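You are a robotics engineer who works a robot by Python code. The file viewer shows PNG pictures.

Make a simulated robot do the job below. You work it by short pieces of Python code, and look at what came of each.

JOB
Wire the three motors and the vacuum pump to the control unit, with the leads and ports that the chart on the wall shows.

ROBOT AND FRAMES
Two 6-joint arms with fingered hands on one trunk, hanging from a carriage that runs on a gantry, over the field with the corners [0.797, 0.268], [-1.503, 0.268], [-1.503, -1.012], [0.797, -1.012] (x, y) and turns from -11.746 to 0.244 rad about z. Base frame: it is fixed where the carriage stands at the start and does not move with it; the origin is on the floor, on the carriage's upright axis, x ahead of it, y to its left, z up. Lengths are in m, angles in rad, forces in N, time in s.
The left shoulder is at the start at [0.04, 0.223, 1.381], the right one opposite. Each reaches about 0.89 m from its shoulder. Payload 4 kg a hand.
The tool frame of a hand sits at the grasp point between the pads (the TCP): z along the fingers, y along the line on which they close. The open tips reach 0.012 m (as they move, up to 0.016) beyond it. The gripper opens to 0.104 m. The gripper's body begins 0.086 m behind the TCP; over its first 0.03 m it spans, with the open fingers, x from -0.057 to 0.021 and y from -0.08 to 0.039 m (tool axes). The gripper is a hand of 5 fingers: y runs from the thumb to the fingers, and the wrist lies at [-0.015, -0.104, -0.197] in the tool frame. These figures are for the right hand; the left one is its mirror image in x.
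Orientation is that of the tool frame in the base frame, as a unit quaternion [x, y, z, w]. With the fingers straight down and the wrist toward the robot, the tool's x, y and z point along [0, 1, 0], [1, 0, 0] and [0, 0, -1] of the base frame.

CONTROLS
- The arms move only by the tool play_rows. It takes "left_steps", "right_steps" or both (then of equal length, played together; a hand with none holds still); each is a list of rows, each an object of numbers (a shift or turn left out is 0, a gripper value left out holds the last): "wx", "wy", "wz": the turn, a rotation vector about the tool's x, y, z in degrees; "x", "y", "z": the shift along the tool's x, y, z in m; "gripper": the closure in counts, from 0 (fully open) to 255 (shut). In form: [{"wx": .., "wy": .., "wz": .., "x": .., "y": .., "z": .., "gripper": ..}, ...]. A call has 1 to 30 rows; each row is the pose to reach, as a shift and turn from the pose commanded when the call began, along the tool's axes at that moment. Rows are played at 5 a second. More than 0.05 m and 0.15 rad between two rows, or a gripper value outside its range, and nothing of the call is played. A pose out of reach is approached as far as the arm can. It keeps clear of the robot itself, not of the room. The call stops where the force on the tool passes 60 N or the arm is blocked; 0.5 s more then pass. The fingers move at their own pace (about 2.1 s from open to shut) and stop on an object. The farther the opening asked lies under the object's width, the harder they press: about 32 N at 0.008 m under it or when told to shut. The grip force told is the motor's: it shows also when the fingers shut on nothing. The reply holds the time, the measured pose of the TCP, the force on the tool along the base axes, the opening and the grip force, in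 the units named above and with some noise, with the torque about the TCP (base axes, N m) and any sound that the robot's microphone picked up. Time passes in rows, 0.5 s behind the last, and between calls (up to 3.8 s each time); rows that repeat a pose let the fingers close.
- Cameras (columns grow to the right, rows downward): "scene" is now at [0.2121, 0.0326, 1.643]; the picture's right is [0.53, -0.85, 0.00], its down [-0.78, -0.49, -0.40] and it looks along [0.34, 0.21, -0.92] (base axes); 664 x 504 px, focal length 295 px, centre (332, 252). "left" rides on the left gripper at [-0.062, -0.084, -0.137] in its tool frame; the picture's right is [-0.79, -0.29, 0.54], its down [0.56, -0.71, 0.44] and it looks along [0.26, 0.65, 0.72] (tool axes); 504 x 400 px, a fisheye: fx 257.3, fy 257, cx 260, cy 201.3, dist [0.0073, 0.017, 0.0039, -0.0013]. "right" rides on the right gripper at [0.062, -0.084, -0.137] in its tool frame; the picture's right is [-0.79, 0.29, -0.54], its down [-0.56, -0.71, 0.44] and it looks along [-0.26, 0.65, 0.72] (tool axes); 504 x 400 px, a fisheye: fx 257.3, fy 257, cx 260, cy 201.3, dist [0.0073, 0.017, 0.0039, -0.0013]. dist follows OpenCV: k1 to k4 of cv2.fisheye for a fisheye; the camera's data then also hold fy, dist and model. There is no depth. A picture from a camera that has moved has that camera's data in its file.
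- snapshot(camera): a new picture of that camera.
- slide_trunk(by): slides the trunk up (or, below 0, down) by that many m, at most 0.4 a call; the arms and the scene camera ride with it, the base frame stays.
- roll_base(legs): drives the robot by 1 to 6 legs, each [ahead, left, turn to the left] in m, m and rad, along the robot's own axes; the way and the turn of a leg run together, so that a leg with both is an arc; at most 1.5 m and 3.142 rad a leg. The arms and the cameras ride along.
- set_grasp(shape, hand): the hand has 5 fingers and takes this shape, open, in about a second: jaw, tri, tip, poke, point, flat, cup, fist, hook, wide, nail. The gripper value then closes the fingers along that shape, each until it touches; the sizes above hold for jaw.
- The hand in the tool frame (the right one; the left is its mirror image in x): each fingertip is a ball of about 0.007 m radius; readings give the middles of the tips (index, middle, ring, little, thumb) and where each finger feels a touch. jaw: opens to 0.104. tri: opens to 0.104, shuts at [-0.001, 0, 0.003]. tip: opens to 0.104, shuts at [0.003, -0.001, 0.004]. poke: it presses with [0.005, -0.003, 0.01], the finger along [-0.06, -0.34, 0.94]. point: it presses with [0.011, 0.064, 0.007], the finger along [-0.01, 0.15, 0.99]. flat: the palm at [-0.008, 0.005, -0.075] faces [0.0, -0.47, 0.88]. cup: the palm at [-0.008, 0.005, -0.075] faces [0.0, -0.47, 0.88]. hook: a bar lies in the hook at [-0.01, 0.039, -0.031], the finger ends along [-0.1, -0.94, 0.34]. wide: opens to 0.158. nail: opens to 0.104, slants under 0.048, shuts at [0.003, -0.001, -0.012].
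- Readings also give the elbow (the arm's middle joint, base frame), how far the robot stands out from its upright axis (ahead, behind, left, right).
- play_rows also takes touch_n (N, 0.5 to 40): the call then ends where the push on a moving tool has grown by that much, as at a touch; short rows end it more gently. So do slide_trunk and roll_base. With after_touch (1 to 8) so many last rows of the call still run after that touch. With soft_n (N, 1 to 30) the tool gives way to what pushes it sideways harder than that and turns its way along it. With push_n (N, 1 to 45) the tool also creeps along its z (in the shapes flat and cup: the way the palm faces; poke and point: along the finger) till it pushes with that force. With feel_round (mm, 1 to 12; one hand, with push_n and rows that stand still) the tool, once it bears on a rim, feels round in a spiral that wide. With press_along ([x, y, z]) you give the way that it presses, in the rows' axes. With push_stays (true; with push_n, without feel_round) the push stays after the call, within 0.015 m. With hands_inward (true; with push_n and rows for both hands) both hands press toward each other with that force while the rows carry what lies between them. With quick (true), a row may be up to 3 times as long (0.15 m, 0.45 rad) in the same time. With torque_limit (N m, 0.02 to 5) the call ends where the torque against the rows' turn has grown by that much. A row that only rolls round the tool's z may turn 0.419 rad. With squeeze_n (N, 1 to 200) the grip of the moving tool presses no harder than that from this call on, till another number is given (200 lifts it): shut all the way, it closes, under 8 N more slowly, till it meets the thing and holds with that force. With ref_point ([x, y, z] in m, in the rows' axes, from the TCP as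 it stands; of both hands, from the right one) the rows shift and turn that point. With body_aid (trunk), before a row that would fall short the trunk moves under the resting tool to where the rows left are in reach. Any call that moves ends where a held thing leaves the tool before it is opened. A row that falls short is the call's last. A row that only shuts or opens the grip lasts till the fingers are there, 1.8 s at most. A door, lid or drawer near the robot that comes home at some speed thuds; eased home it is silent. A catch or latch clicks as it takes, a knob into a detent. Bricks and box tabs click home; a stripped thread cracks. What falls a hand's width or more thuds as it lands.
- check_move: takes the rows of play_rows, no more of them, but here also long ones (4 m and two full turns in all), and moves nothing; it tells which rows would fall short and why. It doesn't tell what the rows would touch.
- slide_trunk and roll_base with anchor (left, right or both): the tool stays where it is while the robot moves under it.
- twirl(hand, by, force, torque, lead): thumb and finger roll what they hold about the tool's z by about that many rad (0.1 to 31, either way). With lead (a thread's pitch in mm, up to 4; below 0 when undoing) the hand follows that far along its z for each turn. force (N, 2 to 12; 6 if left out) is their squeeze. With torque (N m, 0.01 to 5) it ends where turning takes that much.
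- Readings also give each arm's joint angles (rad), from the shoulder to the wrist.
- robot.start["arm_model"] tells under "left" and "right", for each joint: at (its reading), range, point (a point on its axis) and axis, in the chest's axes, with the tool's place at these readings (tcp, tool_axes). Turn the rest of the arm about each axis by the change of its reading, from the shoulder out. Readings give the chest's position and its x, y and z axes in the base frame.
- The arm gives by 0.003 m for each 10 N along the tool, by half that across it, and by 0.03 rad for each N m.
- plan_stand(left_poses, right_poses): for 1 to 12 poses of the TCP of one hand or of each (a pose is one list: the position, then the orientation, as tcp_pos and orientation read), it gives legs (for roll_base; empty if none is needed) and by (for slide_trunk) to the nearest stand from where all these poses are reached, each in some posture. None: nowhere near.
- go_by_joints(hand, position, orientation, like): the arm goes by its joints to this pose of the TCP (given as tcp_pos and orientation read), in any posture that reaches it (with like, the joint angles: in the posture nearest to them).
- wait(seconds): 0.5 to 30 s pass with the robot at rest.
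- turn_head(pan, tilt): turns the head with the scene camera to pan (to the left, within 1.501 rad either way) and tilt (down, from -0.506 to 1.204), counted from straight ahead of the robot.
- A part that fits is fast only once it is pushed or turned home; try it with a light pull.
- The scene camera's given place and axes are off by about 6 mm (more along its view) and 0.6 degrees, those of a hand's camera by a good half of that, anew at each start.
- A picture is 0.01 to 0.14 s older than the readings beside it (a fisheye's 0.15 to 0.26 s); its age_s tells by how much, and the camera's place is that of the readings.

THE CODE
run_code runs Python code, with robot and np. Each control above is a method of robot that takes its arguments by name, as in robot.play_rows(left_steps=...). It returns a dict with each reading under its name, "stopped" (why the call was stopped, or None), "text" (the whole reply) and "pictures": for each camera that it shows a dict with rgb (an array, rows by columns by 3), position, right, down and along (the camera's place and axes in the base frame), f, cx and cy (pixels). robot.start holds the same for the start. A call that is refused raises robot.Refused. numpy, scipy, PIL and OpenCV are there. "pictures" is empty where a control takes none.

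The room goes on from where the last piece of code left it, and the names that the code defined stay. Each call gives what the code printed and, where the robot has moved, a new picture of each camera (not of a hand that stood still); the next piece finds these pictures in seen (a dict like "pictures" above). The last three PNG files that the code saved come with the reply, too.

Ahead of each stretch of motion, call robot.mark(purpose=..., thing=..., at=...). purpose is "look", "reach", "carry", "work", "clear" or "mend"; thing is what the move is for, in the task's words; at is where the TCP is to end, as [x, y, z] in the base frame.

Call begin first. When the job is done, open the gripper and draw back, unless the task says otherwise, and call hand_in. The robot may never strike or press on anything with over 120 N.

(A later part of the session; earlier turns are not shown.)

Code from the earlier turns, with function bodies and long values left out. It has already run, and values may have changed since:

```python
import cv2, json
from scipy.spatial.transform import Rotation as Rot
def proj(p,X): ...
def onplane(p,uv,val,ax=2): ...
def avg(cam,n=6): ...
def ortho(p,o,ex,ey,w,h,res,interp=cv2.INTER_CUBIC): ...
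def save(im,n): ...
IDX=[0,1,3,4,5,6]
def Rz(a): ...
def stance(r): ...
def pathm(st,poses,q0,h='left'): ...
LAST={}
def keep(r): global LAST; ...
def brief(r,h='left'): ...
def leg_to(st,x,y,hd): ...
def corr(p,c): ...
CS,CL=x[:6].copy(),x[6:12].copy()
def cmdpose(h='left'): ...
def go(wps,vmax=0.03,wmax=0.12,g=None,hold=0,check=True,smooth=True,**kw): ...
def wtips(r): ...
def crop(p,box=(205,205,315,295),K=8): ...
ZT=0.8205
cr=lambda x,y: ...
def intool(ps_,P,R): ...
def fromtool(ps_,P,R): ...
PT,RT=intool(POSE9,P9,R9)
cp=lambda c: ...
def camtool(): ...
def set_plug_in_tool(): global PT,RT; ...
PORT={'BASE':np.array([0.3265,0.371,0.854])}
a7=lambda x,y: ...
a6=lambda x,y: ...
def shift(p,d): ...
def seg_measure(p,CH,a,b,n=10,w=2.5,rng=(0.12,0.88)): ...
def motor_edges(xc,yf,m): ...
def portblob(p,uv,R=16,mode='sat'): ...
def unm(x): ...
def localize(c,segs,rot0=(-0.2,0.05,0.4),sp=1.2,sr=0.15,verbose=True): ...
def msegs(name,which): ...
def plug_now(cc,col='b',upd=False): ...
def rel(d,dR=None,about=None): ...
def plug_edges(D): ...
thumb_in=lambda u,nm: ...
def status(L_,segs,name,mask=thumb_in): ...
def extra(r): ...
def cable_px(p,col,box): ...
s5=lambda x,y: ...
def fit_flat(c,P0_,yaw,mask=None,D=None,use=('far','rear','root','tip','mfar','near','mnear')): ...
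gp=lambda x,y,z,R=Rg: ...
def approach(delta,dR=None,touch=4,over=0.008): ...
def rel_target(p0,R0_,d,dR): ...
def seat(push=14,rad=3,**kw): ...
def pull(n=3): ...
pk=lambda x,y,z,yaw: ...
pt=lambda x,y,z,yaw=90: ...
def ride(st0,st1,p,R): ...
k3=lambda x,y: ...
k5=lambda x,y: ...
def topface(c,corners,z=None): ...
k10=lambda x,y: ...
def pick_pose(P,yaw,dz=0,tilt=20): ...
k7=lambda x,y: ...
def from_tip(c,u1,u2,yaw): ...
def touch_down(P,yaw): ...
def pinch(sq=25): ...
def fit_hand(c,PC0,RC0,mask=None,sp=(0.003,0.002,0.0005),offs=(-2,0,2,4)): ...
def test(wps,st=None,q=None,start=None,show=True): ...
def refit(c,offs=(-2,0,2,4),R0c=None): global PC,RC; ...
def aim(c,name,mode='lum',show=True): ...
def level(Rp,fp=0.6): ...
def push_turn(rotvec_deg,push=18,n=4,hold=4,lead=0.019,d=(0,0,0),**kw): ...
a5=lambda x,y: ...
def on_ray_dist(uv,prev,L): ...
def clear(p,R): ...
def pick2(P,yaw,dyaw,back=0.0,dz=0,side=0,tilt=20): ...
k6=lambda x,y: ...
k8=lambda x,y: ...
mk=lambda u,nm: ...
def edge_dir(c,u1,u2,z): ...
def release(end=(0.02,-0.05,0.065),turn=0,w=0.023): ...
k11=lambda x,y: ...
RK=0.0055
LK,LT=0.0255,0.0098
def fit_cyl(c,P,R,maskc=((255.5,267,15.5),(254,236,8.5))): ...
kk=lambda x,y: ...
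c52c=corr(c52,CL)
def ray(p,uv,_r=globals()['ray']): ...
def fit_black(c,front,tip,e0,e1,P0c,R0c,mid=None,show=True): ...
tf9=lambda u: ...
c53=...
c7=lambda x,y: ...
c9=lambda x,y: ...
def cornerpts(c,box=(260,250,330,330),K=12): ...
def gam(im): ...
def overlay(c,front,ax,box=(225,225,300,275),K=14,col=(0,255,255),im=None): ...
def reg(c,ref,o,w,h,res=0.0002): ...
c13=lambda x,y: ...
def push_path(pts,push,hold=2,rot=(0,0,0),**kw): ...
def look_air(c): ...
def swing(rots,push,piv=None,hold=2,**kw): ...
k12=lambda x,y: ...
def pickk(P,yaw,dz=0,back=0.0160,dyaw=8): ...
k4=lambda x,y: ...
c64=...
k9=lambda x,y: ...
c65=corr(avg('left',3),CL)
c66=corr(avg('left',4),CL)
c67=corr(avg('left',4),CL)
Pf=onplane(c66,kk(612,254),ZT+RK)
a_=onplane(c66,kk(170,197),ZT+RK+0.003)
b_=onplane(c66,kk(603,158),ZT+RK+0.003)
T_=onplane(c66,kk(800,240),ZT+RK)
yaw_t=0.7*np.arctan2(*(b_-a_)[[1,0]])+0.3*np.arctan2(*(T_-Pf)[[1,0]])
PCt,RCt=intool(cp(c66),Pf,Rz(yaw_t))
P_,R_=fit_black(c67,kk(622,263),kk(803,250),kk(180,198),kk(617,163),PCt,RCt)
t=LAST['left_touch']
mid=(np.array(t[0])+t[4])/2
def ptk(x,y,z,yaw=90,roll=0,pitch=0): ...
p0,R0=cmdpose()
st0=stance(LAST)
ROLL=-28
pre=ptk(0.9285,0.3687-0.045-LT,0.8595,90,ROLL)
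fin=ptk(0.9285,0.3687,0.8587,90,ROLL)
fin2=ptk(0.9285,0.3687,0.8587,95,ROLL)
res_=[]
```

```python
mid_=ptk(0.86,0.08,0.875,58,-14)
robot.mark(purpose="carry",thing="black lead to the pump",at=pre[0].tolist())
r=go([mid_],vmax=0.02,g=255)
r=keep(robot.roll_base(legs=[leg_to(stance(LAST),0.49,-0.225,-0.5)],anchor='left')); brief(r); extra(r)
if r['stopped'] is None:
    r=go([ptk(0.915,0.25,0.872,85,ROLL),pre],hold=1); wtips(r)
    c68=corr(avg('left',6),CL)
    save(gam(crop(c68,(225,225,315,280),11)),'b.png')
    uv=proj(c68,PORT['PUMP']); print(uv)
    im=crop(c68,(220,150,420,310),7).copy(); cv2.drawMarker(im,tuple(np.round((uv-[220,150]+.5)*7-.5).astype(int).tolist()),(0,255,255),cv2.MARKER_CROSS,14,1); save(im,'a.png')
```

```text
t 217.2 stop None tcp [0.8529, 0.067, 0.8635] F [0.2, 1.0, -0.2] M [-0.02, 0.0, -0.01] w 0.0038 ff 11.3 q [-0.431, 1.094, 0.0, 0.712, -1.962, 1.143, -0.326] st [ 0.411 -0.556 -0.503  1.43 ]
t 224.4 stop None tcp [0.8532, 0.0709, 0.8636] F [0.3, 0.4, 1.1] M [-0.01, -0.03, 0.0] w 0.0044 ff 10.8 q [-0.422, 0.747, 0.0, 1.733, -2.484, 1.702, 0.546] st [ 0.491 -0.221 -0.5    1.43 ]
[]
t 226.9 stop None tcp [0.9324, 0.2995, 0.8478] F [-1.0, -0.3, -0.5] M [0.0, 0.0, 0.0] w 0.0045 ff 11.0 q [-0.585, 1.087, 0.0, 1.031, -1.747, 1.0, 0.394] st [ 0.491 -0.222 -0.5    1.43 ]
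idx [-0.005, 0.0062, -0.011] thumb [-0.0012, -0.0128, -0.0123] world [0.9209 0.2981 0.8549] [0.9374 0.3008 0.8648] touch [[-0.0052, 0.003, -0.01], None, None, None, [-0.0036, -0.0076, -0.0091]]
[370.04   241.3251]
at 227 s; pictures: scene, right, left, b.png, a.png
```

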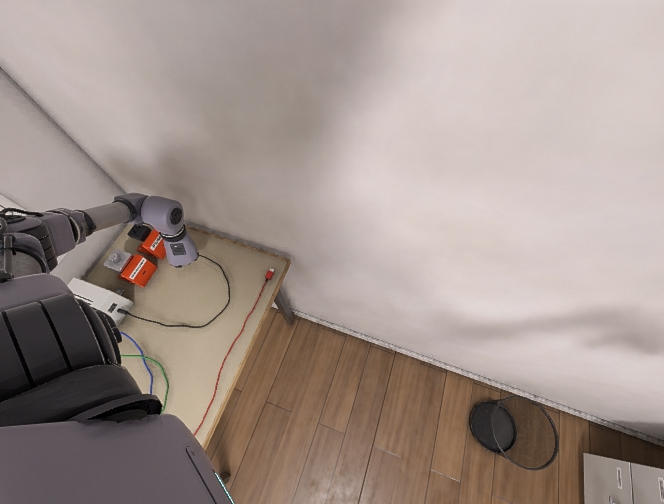

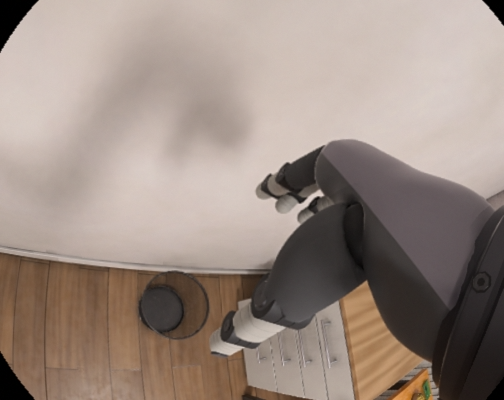

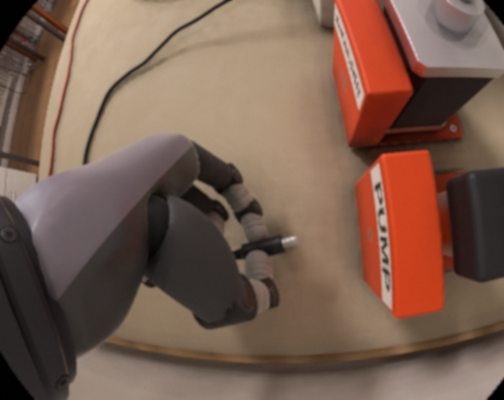

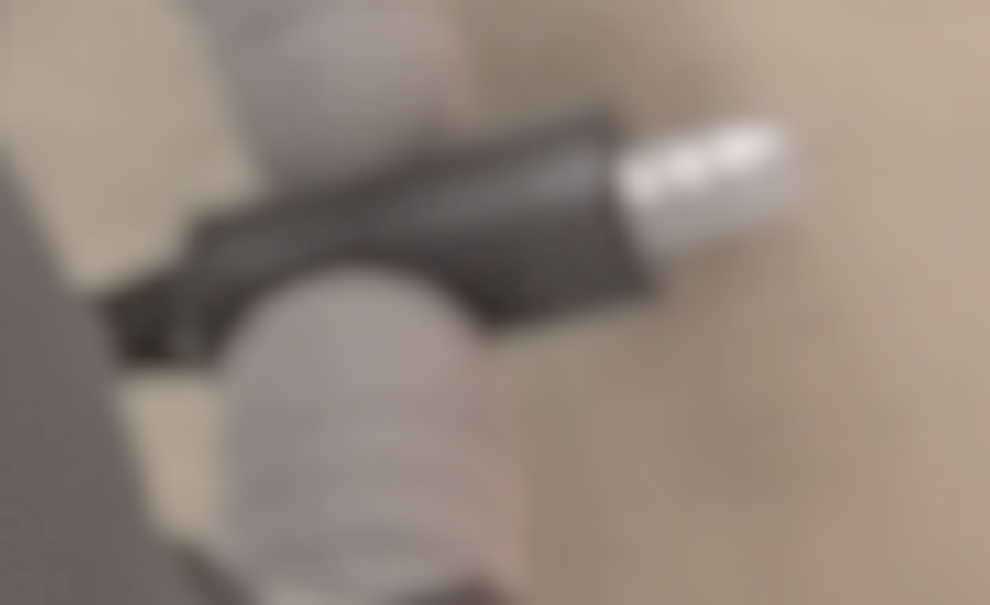

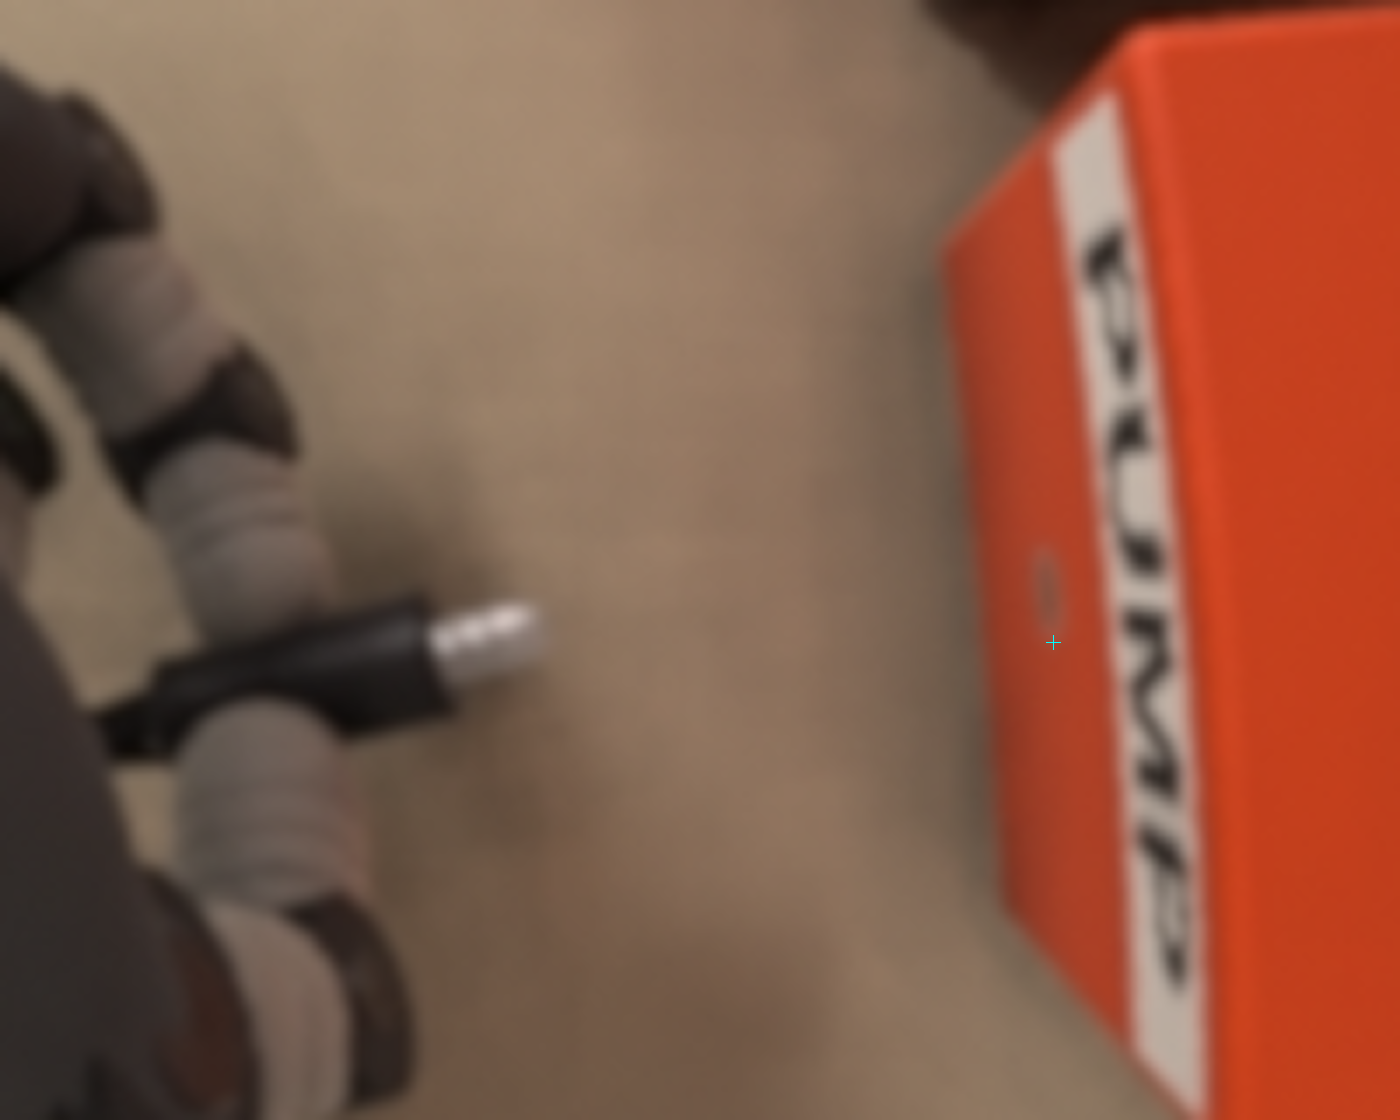

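```python
def rect(c,front,tip,K=16):
    t=(tip-front)/np.linalg.norm(tip-front); n=np.array([-t[1],t[0]])
    U,V=np.meshgrid(np.arange(-52,24,1/K),np.arange(-14,14,1/K)); uv=(front+U[...,None]*t+V[...,None]*n).astype(np.float32)
    return cv2.remap(c['rgb'].astype(np.float32),uv[...,0],uv[...,1],cv2.INTER_CUBIC)
def dirpt(f,e0,e1): return f+(e1-e0)
S=[('c52',c52c,kk(612,250),kk(165,205),kk(605,153)),('c53',c53,kk(615,235),kk(165,207),kk(603,140)),('c67',c67,kk(622,263),kk(180,198),kk(617,163)),('c68',c68,kk(634,206),kk(192,217),kk(607,112))]
ims=[]
for nm,c,f_,e0,e1 in S:
    im=rect(c,f_,dirpt(f_,e0,e1)); g_=im.mean(2); K=16; row=g_[int((14-7.3)*K):int((14-5.8)*K)].mean(0); u=np.arange(len(row))/K-52
    lo=row[(u>-36)&(u<-4)].min(); out=[]
    for a,b in ((-46,-36),(-4,5)):
        m=(u>a)&(u<b); hi=row[m].max(); l2=row[m].min(); th=(hi+l2)/2; i=np.where(np.diff(np.sign(row[m]-th))!=0)[0]; out.append((u[m][i[-1 if a<-10 else 0]].round(2),round(l2),round(hi)))
    print(nm,out,round(out[1][0]-out[0][0],2)); ims.append(gam(np.clip(im,0,255)))
save(cv2.resize(np.vstack(ims),None,fx=0.8,fy=0.8),'a.png')
u,_=portblob(c68,c7(1047,590),14,'sat'); print(u,c7(1047,590),onplane(c68,u,0.8587))
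for q,z in (((945,250),ZT),((1003,900),ZT),((1130,35),0.905)): print(onplane(c68,c7(*q),z).round(4))
```

```text
c52 [(np.float64(-41.56), 31, 133), (np.float64(0.62), 55, 152)] 42.18
c53 [(np.float64(-41.31), 38, 139), (np.float64(0.62), 52, 133)] 41.93
c67 [(np.float64(-42.12), 22, 53), (np.float64(0.56), 33, 82)] 42.68
c68 [(np.float64(-41.06), 28, 99), (np.float64(1.31), 43, 83)] 42.37
[369.1565 234.2624] [369.1429 233.8571] [0.9267 0.3684 0.8587]
[0.8911 0.3696 0.8205]
[0.9611 0.369  0.8205]
[0.891 0.369 0.905]
at 227 s; pictures: a.png
```

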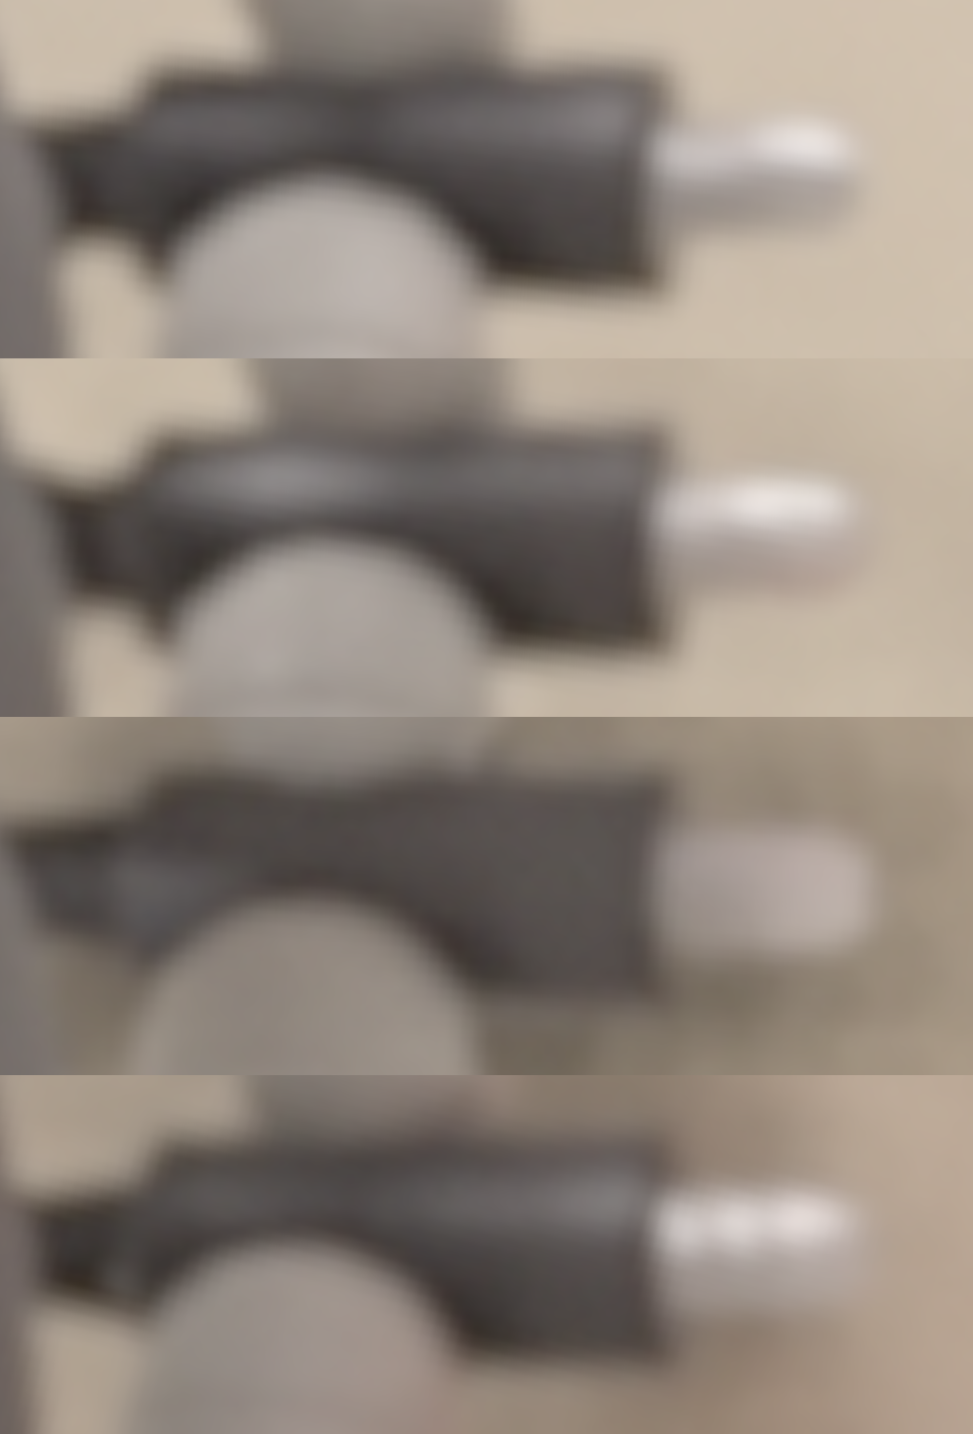

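```python
p_,R_=cmdpose(); t=LAST['left_touch']; midw=p_+R_@((np.array(t[0])+t[4])/2); mid0=p_+R_@(PT-0.014*RT[:,0]); print('contact mid',midw,'from PT',mid0)
zc=0.5*(midw[2]+mid0[2])
Pf=onplane(c68,kk(636,205),zc+0.0003); T_=onplane(c68,kk(805,163),zc+0.0005)
e0=onplane(c68,kk(192,217),zc); e1=onplane(c68,kk(607,112),zc+0.0004); f0=onplane(c68,kk(490,342),zc); f1=onplane(c68,kk(658,298),zc)
ang=lambda a,b:np.degrees(np.arctan2(*(b-a)[[1,0]])); print(Pf,T_,ang(Pf,T_),ang(e0,e1),ang(f0,f1))
yw=(ang(Pf,T_)+3*ang(e0,e1)+ang(f0,f1))/5
Rp=Rot.from_euler('ZYX',[yw,-1,ROLL],degrees=True).as_matrix(); PC,RC=intool(cp(c68),Pf,Rp); set_plug_in_tool(); print(yw,PT,RT[:,0])
for ky,kz in ((-0.033,-0.022),):
    d=np.linalg.norm(np.array([0,ky,kz])-camtool()[0]); rr=ray(c68,c7(412,1040)); Y=c68['position']+rr/np.linalg.norm(rr)*d; print('knuckle',(Rp.T@(Y-Pf)*1000).round(1))
print(clear(*ptk(0.9267,0.3687,0.8587,90,ROLL)),clear(*ptk(0.9267,0.3687,0.8587,96,ROLL)))
```

```text
contact mid [0.9286 0.3009 0.8578] from PT [0.9293 0.2992 0.8596]
[0.9265 0.3157 0.859 ] [0.9251 0.3252 0.8592] 98.78758544558818 99.29949458594747 100.2160146208088
99.38041676484788 [-0.0178 -0.0064 -0.0086] [-0.9445 -0.2111  0.2521]
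knuckle [ -6.  -34.4   5.8]
[(np.float64(2.0), ('thumb', 'pump')), (np.float64(8.0), ('idx', 'pump')), (np.float64(15.7), ('idx', 'sh'))] [(np.float64(-1.2), ('thumb', 'pump')), (np.float64(10.1), ('idx', 'pump')), (np.float64(21.6), ('idx', 'sh'))]
at 227 s; pictures: none, as the robot has not moved
```

```python
port=np.array([0.9267,0.3684,0.8587]); Pp,Rp=fromtool(cp(c68),PC,RC); tip=Pp+Rp[:,0]*LT; delta=port-tip; print(tip,delta)
robot.mark(purpose="work",thing="black lead into the pump",at=(cmdpose()[0]+delta+[0,LT,0]).tolist())
r=approach(delta,Rz(np.radians(-6)),touch=4,over=0.009); wtips(r)
c69=corr(avg('left',6),CL); save(crop(c69,(220,190,330,310),9),'a.png')
```

```text
[0.9249 0.3254 0.8591] [ 0.0018  0.043  -0.0004]
t 231.3 stop stopped in row 19 (left hand): the force on the tool changed by as much as was asked; the commanded pose now lies on the row's line, as far along as the tool got tcp [0.9304, 0.3452, 0.8463] F [-0.2, -1.7, -0.4] M [0.0, 0.02, 0.04] w 0.0031 ff 25.0 q [-0.592, 1.089, 0.0, 0.895, -1.672, 0.97, 0.14] st [ 0.491 -0.222 -0.5    1.43 ]
["stopped in row 19 (left hand): the force on the tool changed by as much as was asked; the commanded pose now lies on the row's line, as far along as the tool got"]
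past expected mouth (mm) [-1.2  3.4 -1.1]
idx [-0.0058, 0.0068, -0.0122] thumb [-0.0003, -0.0119, -0.0141] world [0.9176 0.3452 0.8543] [0.9344 0.3443 0.8643] touch [[-0.0045, 0.003, -0.0092], None, None, None, [-0.0022, -0.0082, -0.0092]]
at 231 s; pictures: scene, left, a.png
```

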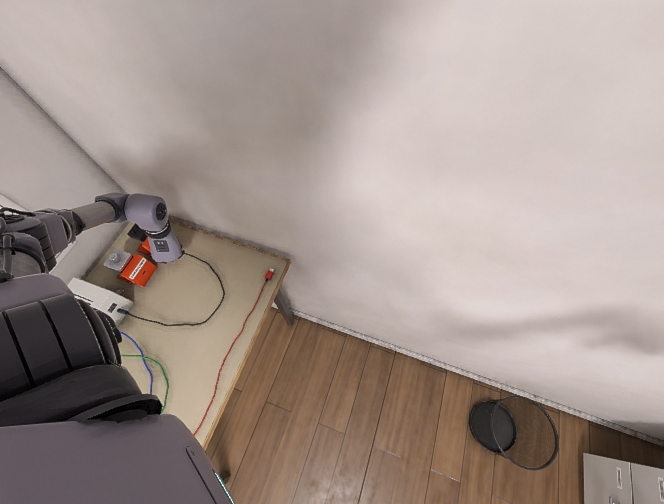

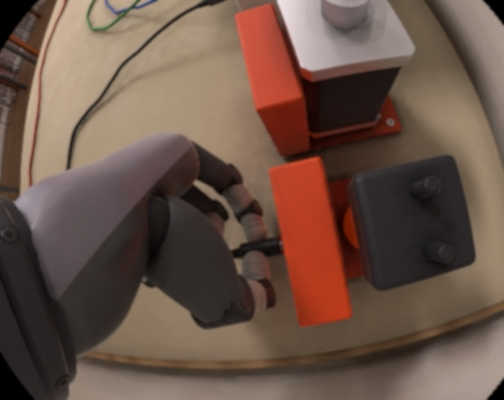

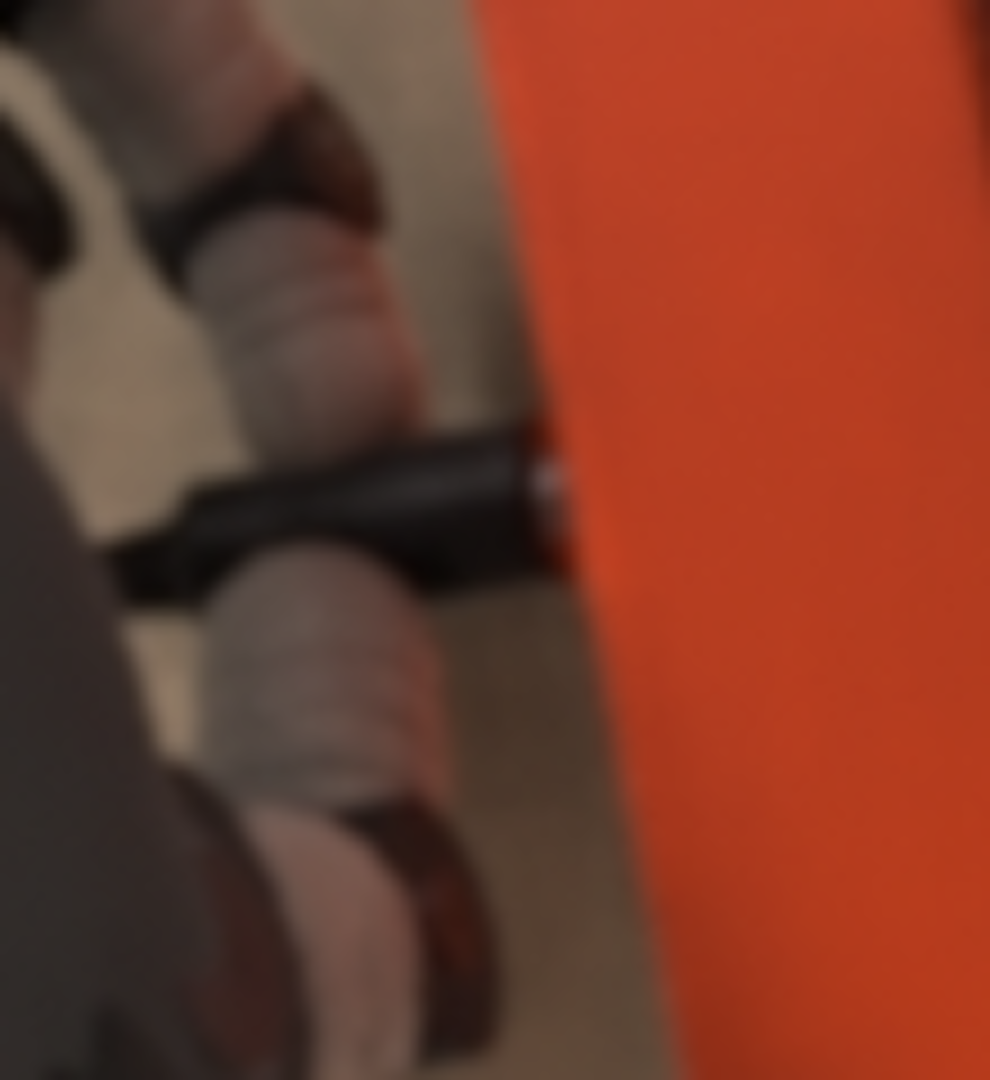

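```python
def topref(c,o=(0.885,0.362,0.905)): return reg(c,c68,np.array(o),0.085,0.036)
print(topref(c69))
o_=topref(c69)[0]/1000; hole=port+[o_[0],o_[1],0]
ims=[overlay(c69,hole-[0,g_,0],np.array([0,1.,0]),box=(225,225,300,275),K=10) for g_ in (0.0098,0.007,0.006,0.004)]
save(np.vstack([np.hstack(ims[:2]),np.hstack(ims[2:])]),'a.png')
p_,R_=cmdpose(); t=LAST['left_touch']; print('contact mid',p_+R_@((np.array(t[0])+t[4])/2),'hole',hole)
e0=onplane(c69,c9(190,492),0.858); e1=onplane(c69,c9(525,425),0.858); print(ang(e0,e1))
```

```text
(array([ 0.2, -3. ]), 0.57)
contact mid [0.9276 0.3462 0.856 ] hole [0.9269 0.3654 0.8587]
90.63563324863559
at 231 s; pictures: a.png
```

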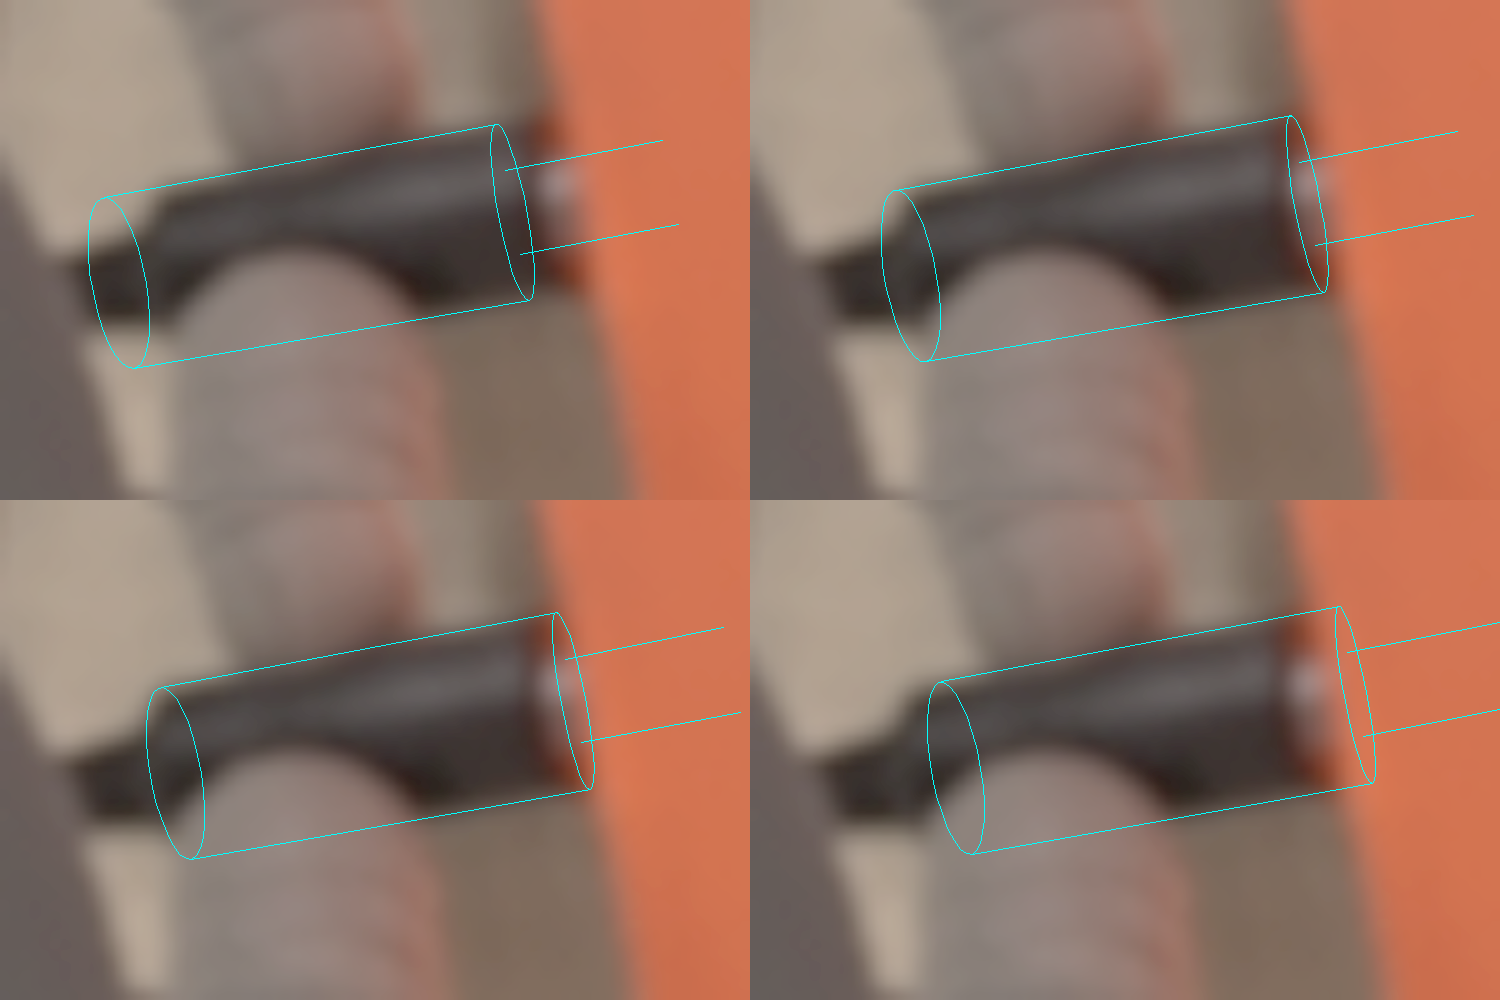

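```python
scr2=onplane(c68,np.array([455.,128]),ZT+0.004); print(scr2,reg(c69,c68,scr2-[0.015,0.015,0],0.03,0.03))
for z in (0.895,0.9,0.905,0.91):
    print(z,'c69',[onplane(c69,np.array(u),z)[:2].round(4).tolist() for u in ((270.5,168.),(299.,325.),(320.,157.),(351.,318.))],'c68',[onplane(c68,np.array(u),z)[:2].round(4).tolist() for u in ((381.,154.),(395.,317.),(429.,150.),(443.,310.))])
ims=[ortho(c,(0.88,0.35,0.905),(1,0,0),(0,1,0),0.1,0.06,0.0002)[::-1] for c in (c68,c69)]
ims2=[ortho(c,(0.80,0.35,ZT+0.003),(1,0,0),(0,1,0),0.1,0.1,0.0002)[::-1] for c in (c68,c69)]
save(np.vstack([np.hstack(ims),np.hstack(ims2)]),'a.png')
```

```text
[0.8537 0.4648 0.8245] (array([ 0.2, -3.4]), 0.89)
0.895 c69 [[0.8886, 0.3663], [0.9656, 0.3653], [0.8888, 0.3906], [0.9667, 0.3902]] c68 [[0.8882, 0.3721], [0.9661, 0.3716], [0.8884, 0.3981], [0.9672, 0.3974]]
0.9 c69 [[0.8899, 0.3669], [0.9637, 0.366], [0.8901, 0.3902], [0.9647, 0.3898]] c68 [[0.8894, 0.3706], [0.9641, 0.3701], [0.8896, 0.3955], [0.9651, 0.3949]]
0.905 c69 [[0.8913, 0.3675], [0.9618, 0.3666], [0.8915, 0.3898], [0.9628, 0.3894]] c68 [[0.8907, 0.3691], [0.962, 0.3686], [0.8909, 0.3929], [0.963, 0.3923]]
0.91 c69 [[0.8926, 0.3681], [0.9599, 0.3673], [0.8928, 0.3894], [0.9609, 0.389]] c68 [[0.892, 0.3676], [0.96, 0.3672], [0.8922, 0.3903], [0.961, 0.3897]]
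at 231 s; pictures: a.png
```

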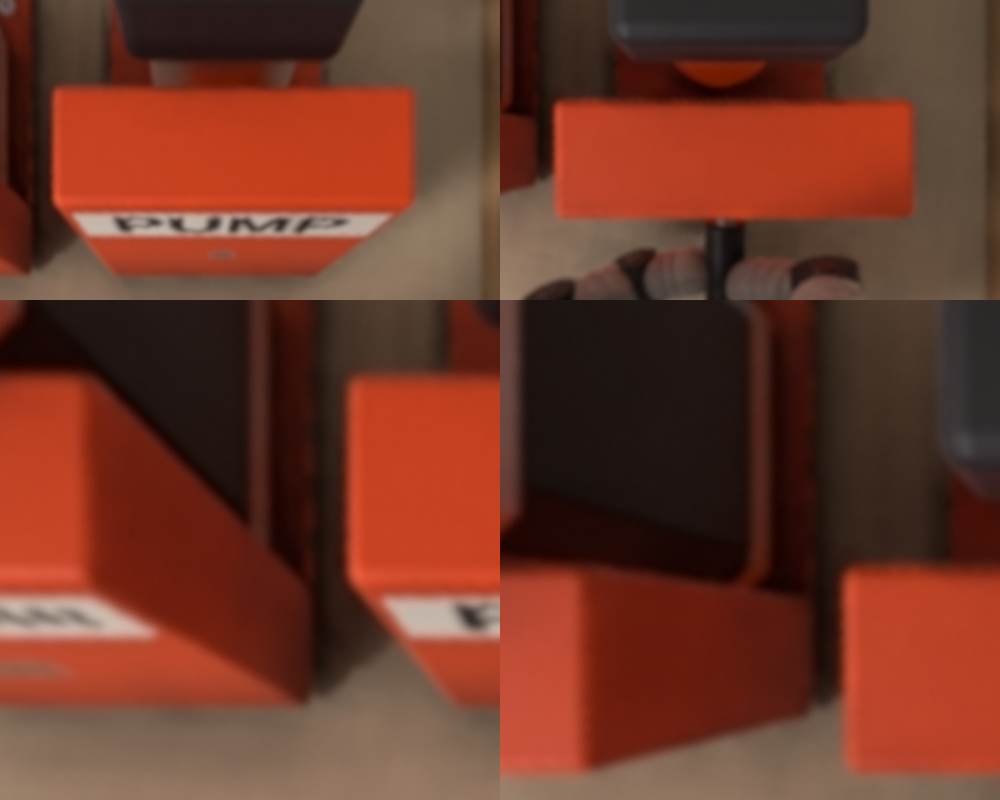

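```python
r=swing([np.array([-4.8,0,3.8])*i/7 for i in range(1,8)],12,piv=np.array([0.927,0.3695,0.858]),hold=2,squeeze_n=32)
c70=corr(avg('left',6),CL); save(crop(c70,(220,190,330,310),9),'a.png')
```

```text
t 233.4 stop None tcp [0.9323, 0.3481, 0.8478] F [-2.4, -10.4, 1.1] M [0.08, -0.05, 0.05] w 0.0013 ff 32.2 q [-0.555, 1.075, 0.0, 0.791, -1.541, 1.014, 0.028] st [ 0.49  -0.224 -0.5    1.429]
idx [-0.0058, 0.0068, -0.0122] thumb [0.0018, -0.0107, -0.0137] world [0.9195 0.3479 0.8558] [0.9363 0.3468 0.8648] touch [[-0.0038, 0.0027, -0.0099], None, None, None, [-0.0005, -0.0066, -0.01]]
[]
mean F [-1.63, -10.14, -1.09]
moved [1.9 2.9 1.5] turned [-4.8 -0.2  3.9]
at 233 s; pictures: scene, left, a.png
```

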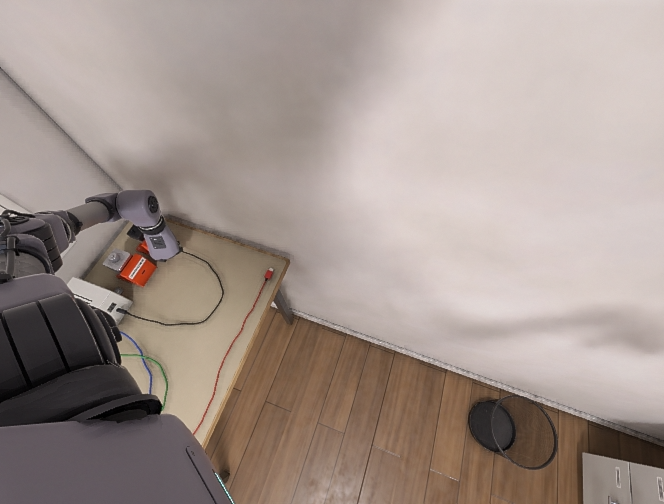

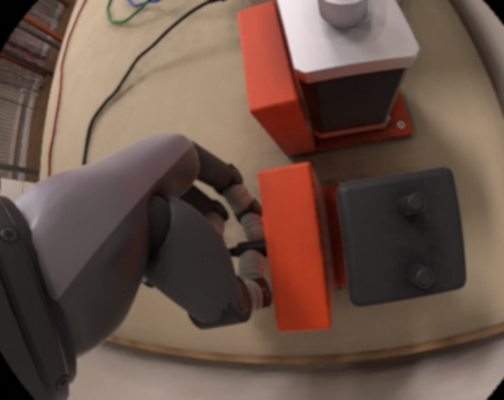

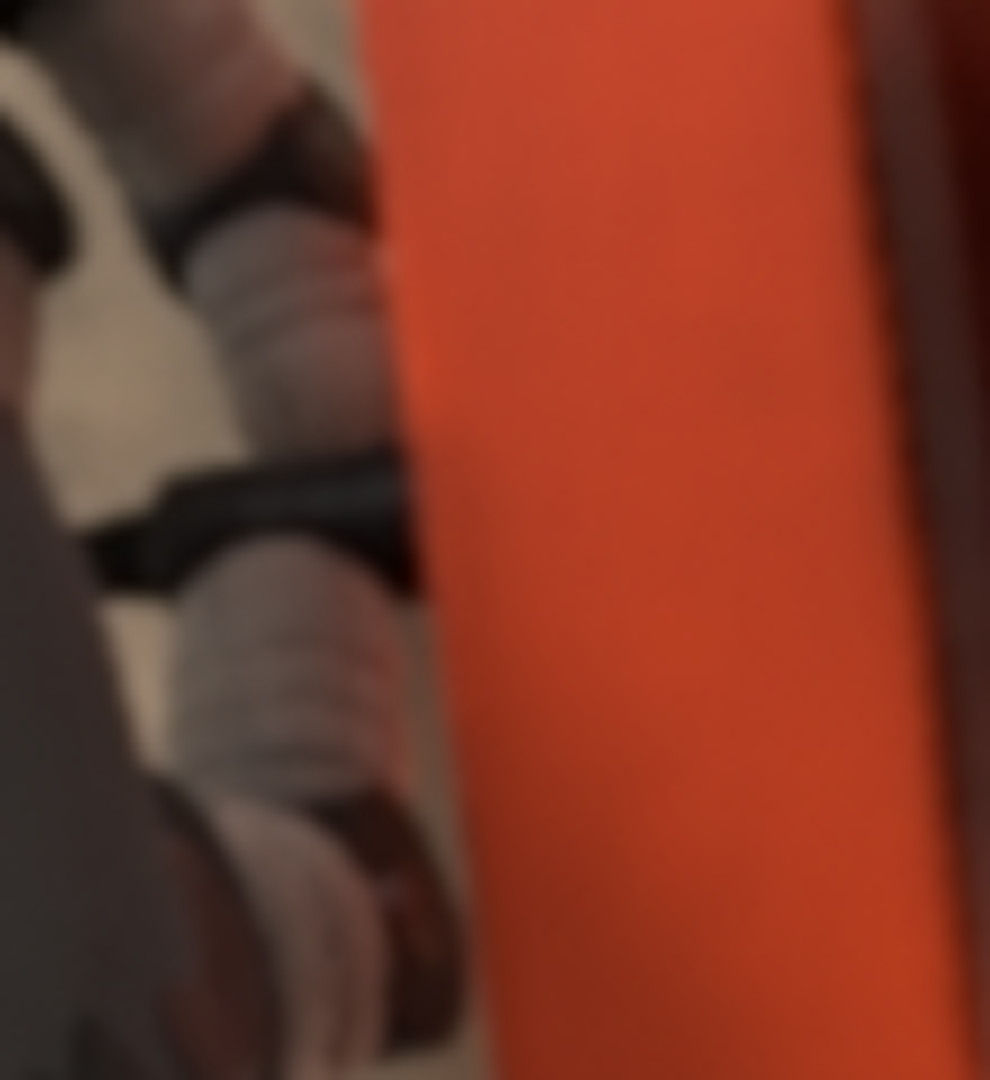

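```python
def look_pump(c,gaps=(0.007,0.005,0.003,0.0)):
    a,s1=reg(c,c68,scr2-[0.015,0.015,0],0.03,0.03); b,s2=reg(c,c69,np.array([0.88,0.36,0.907]),0.095,0.04); print('screw',a,s1,'top vs c69',b,s2)
    hole=np.array([0.9269+b[0]/1000,0.3657+b[1]/1000,0.8587])
    ims=[overlay(c,hole-[0,g_,0],np.array([0,1.,0]),box=(220,228,285,272),K=12) for g_ in gaps]
    save(np.vstack([np.hstack(ims[:2]),np.hstack(ims[2:])]),'b.png')
    p_,R_=cmdpose(); t=LAST['left_touch']; print('contact mid',p_+R_@((np.array(t[0])+t[4])/2),'hole',hole)
look_pump(c70)
```

```text
screw [ 1.  -2.6] 0.88 top vs c69 [0.4 0.8] 0.65
contact mid [0.929  0.3482 0.8576] hole [0.9273 0.3665 0.8587]
at 233 s; pictures: b.png
```

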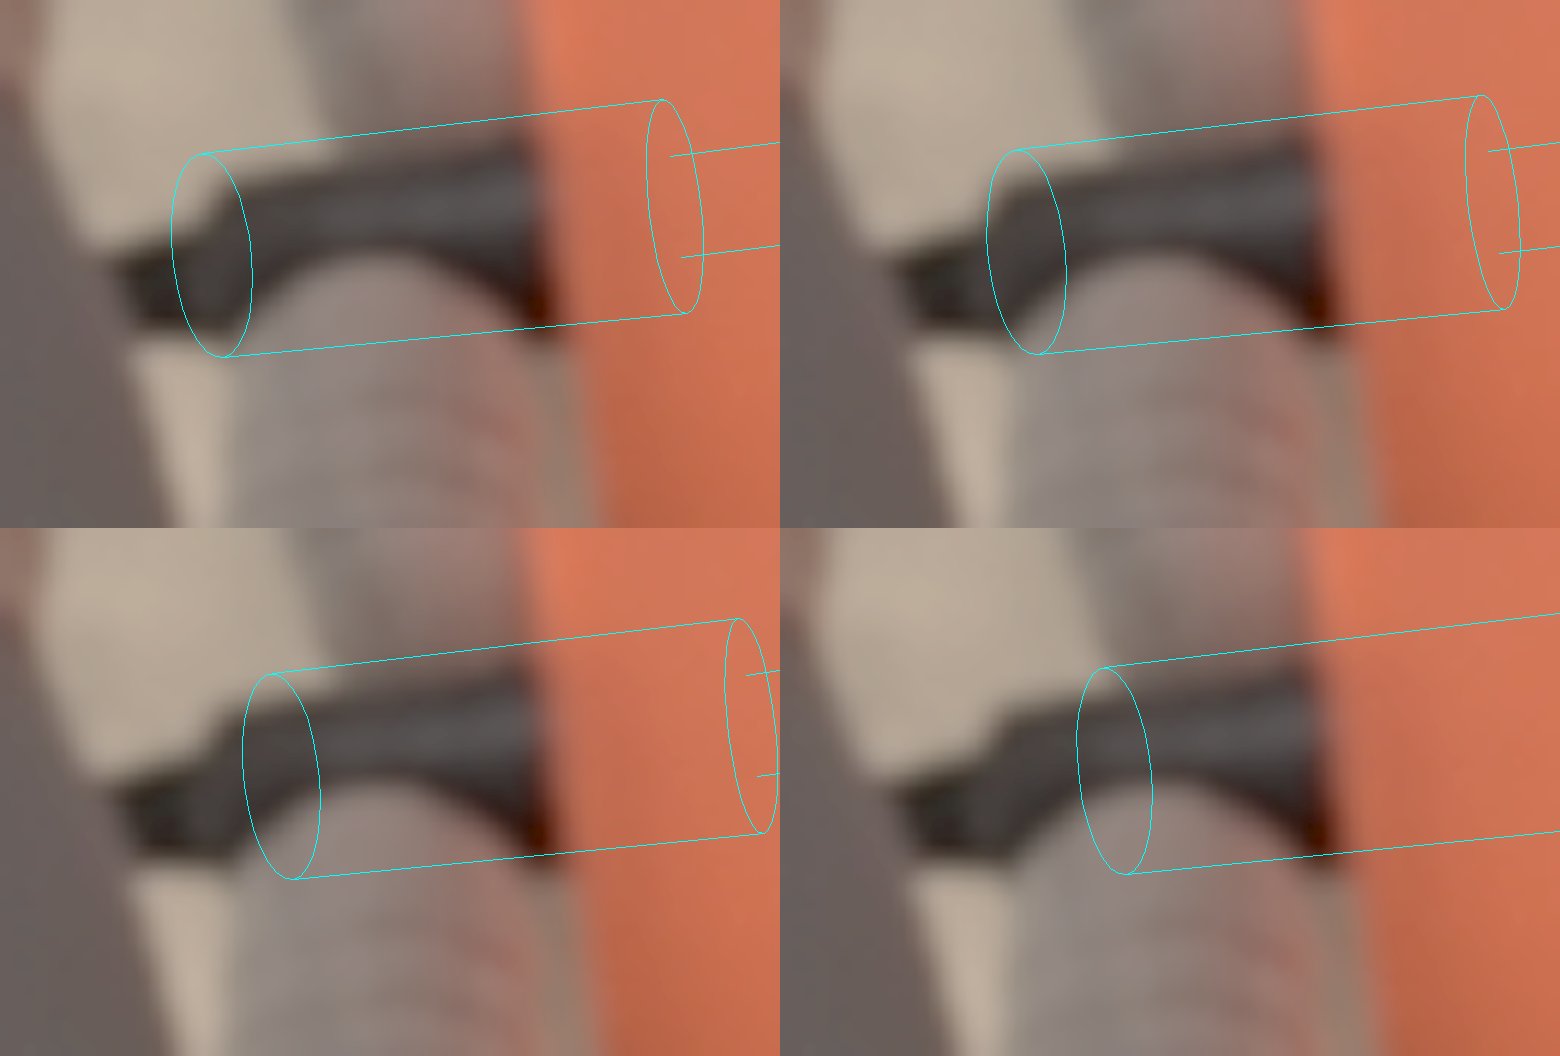

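```python
r=push_path([(-0.12*i,0.45*i) for i in range(1,8)],13,hold=2)
c71=corr(avg('left',6),CL); save(crop(c71,(220,190,330,310),9),'a.png'); look_pump(c71)
```

```text
t 235.6 stop None tcp [0.9309, 0.3519, 0.8486] F [0.2, -8.3, -4.0] M [0.0, 0.03, 0.01] w 0.0012 ff 32.0 q [-0.567, 1.082, 0.0, 0.789, -1.52, 1.011, 0.016] st [ 0.49  -0.224 -0.5    1.429]
idx [-0.0058, 0.0068, -0.0122] thumb [0.0018, -0.0107, -0.0137] world [0.9181 0.3517 0.8566] [0.9349 0.3506 0.8656] touch [[-0.0052, 0.0027, -0.0089], None, None, None, [-0.0009, -0.0067, -0.0103]]
['heard: snap']
mean F [-0.34, -11.04, -3.71]
moved [-1.4  3.8  0.8] turned [-0.   0.   0.1]
screw [0.8 0.8] 0.88 top vs c69 [0.2 4. ] 0.59
contact mid [0.9274 0.353  0.8582] hole [0.9271 0.3697 0.8587]
at 236 s; pictures: scene, left, a.png, b.png
```

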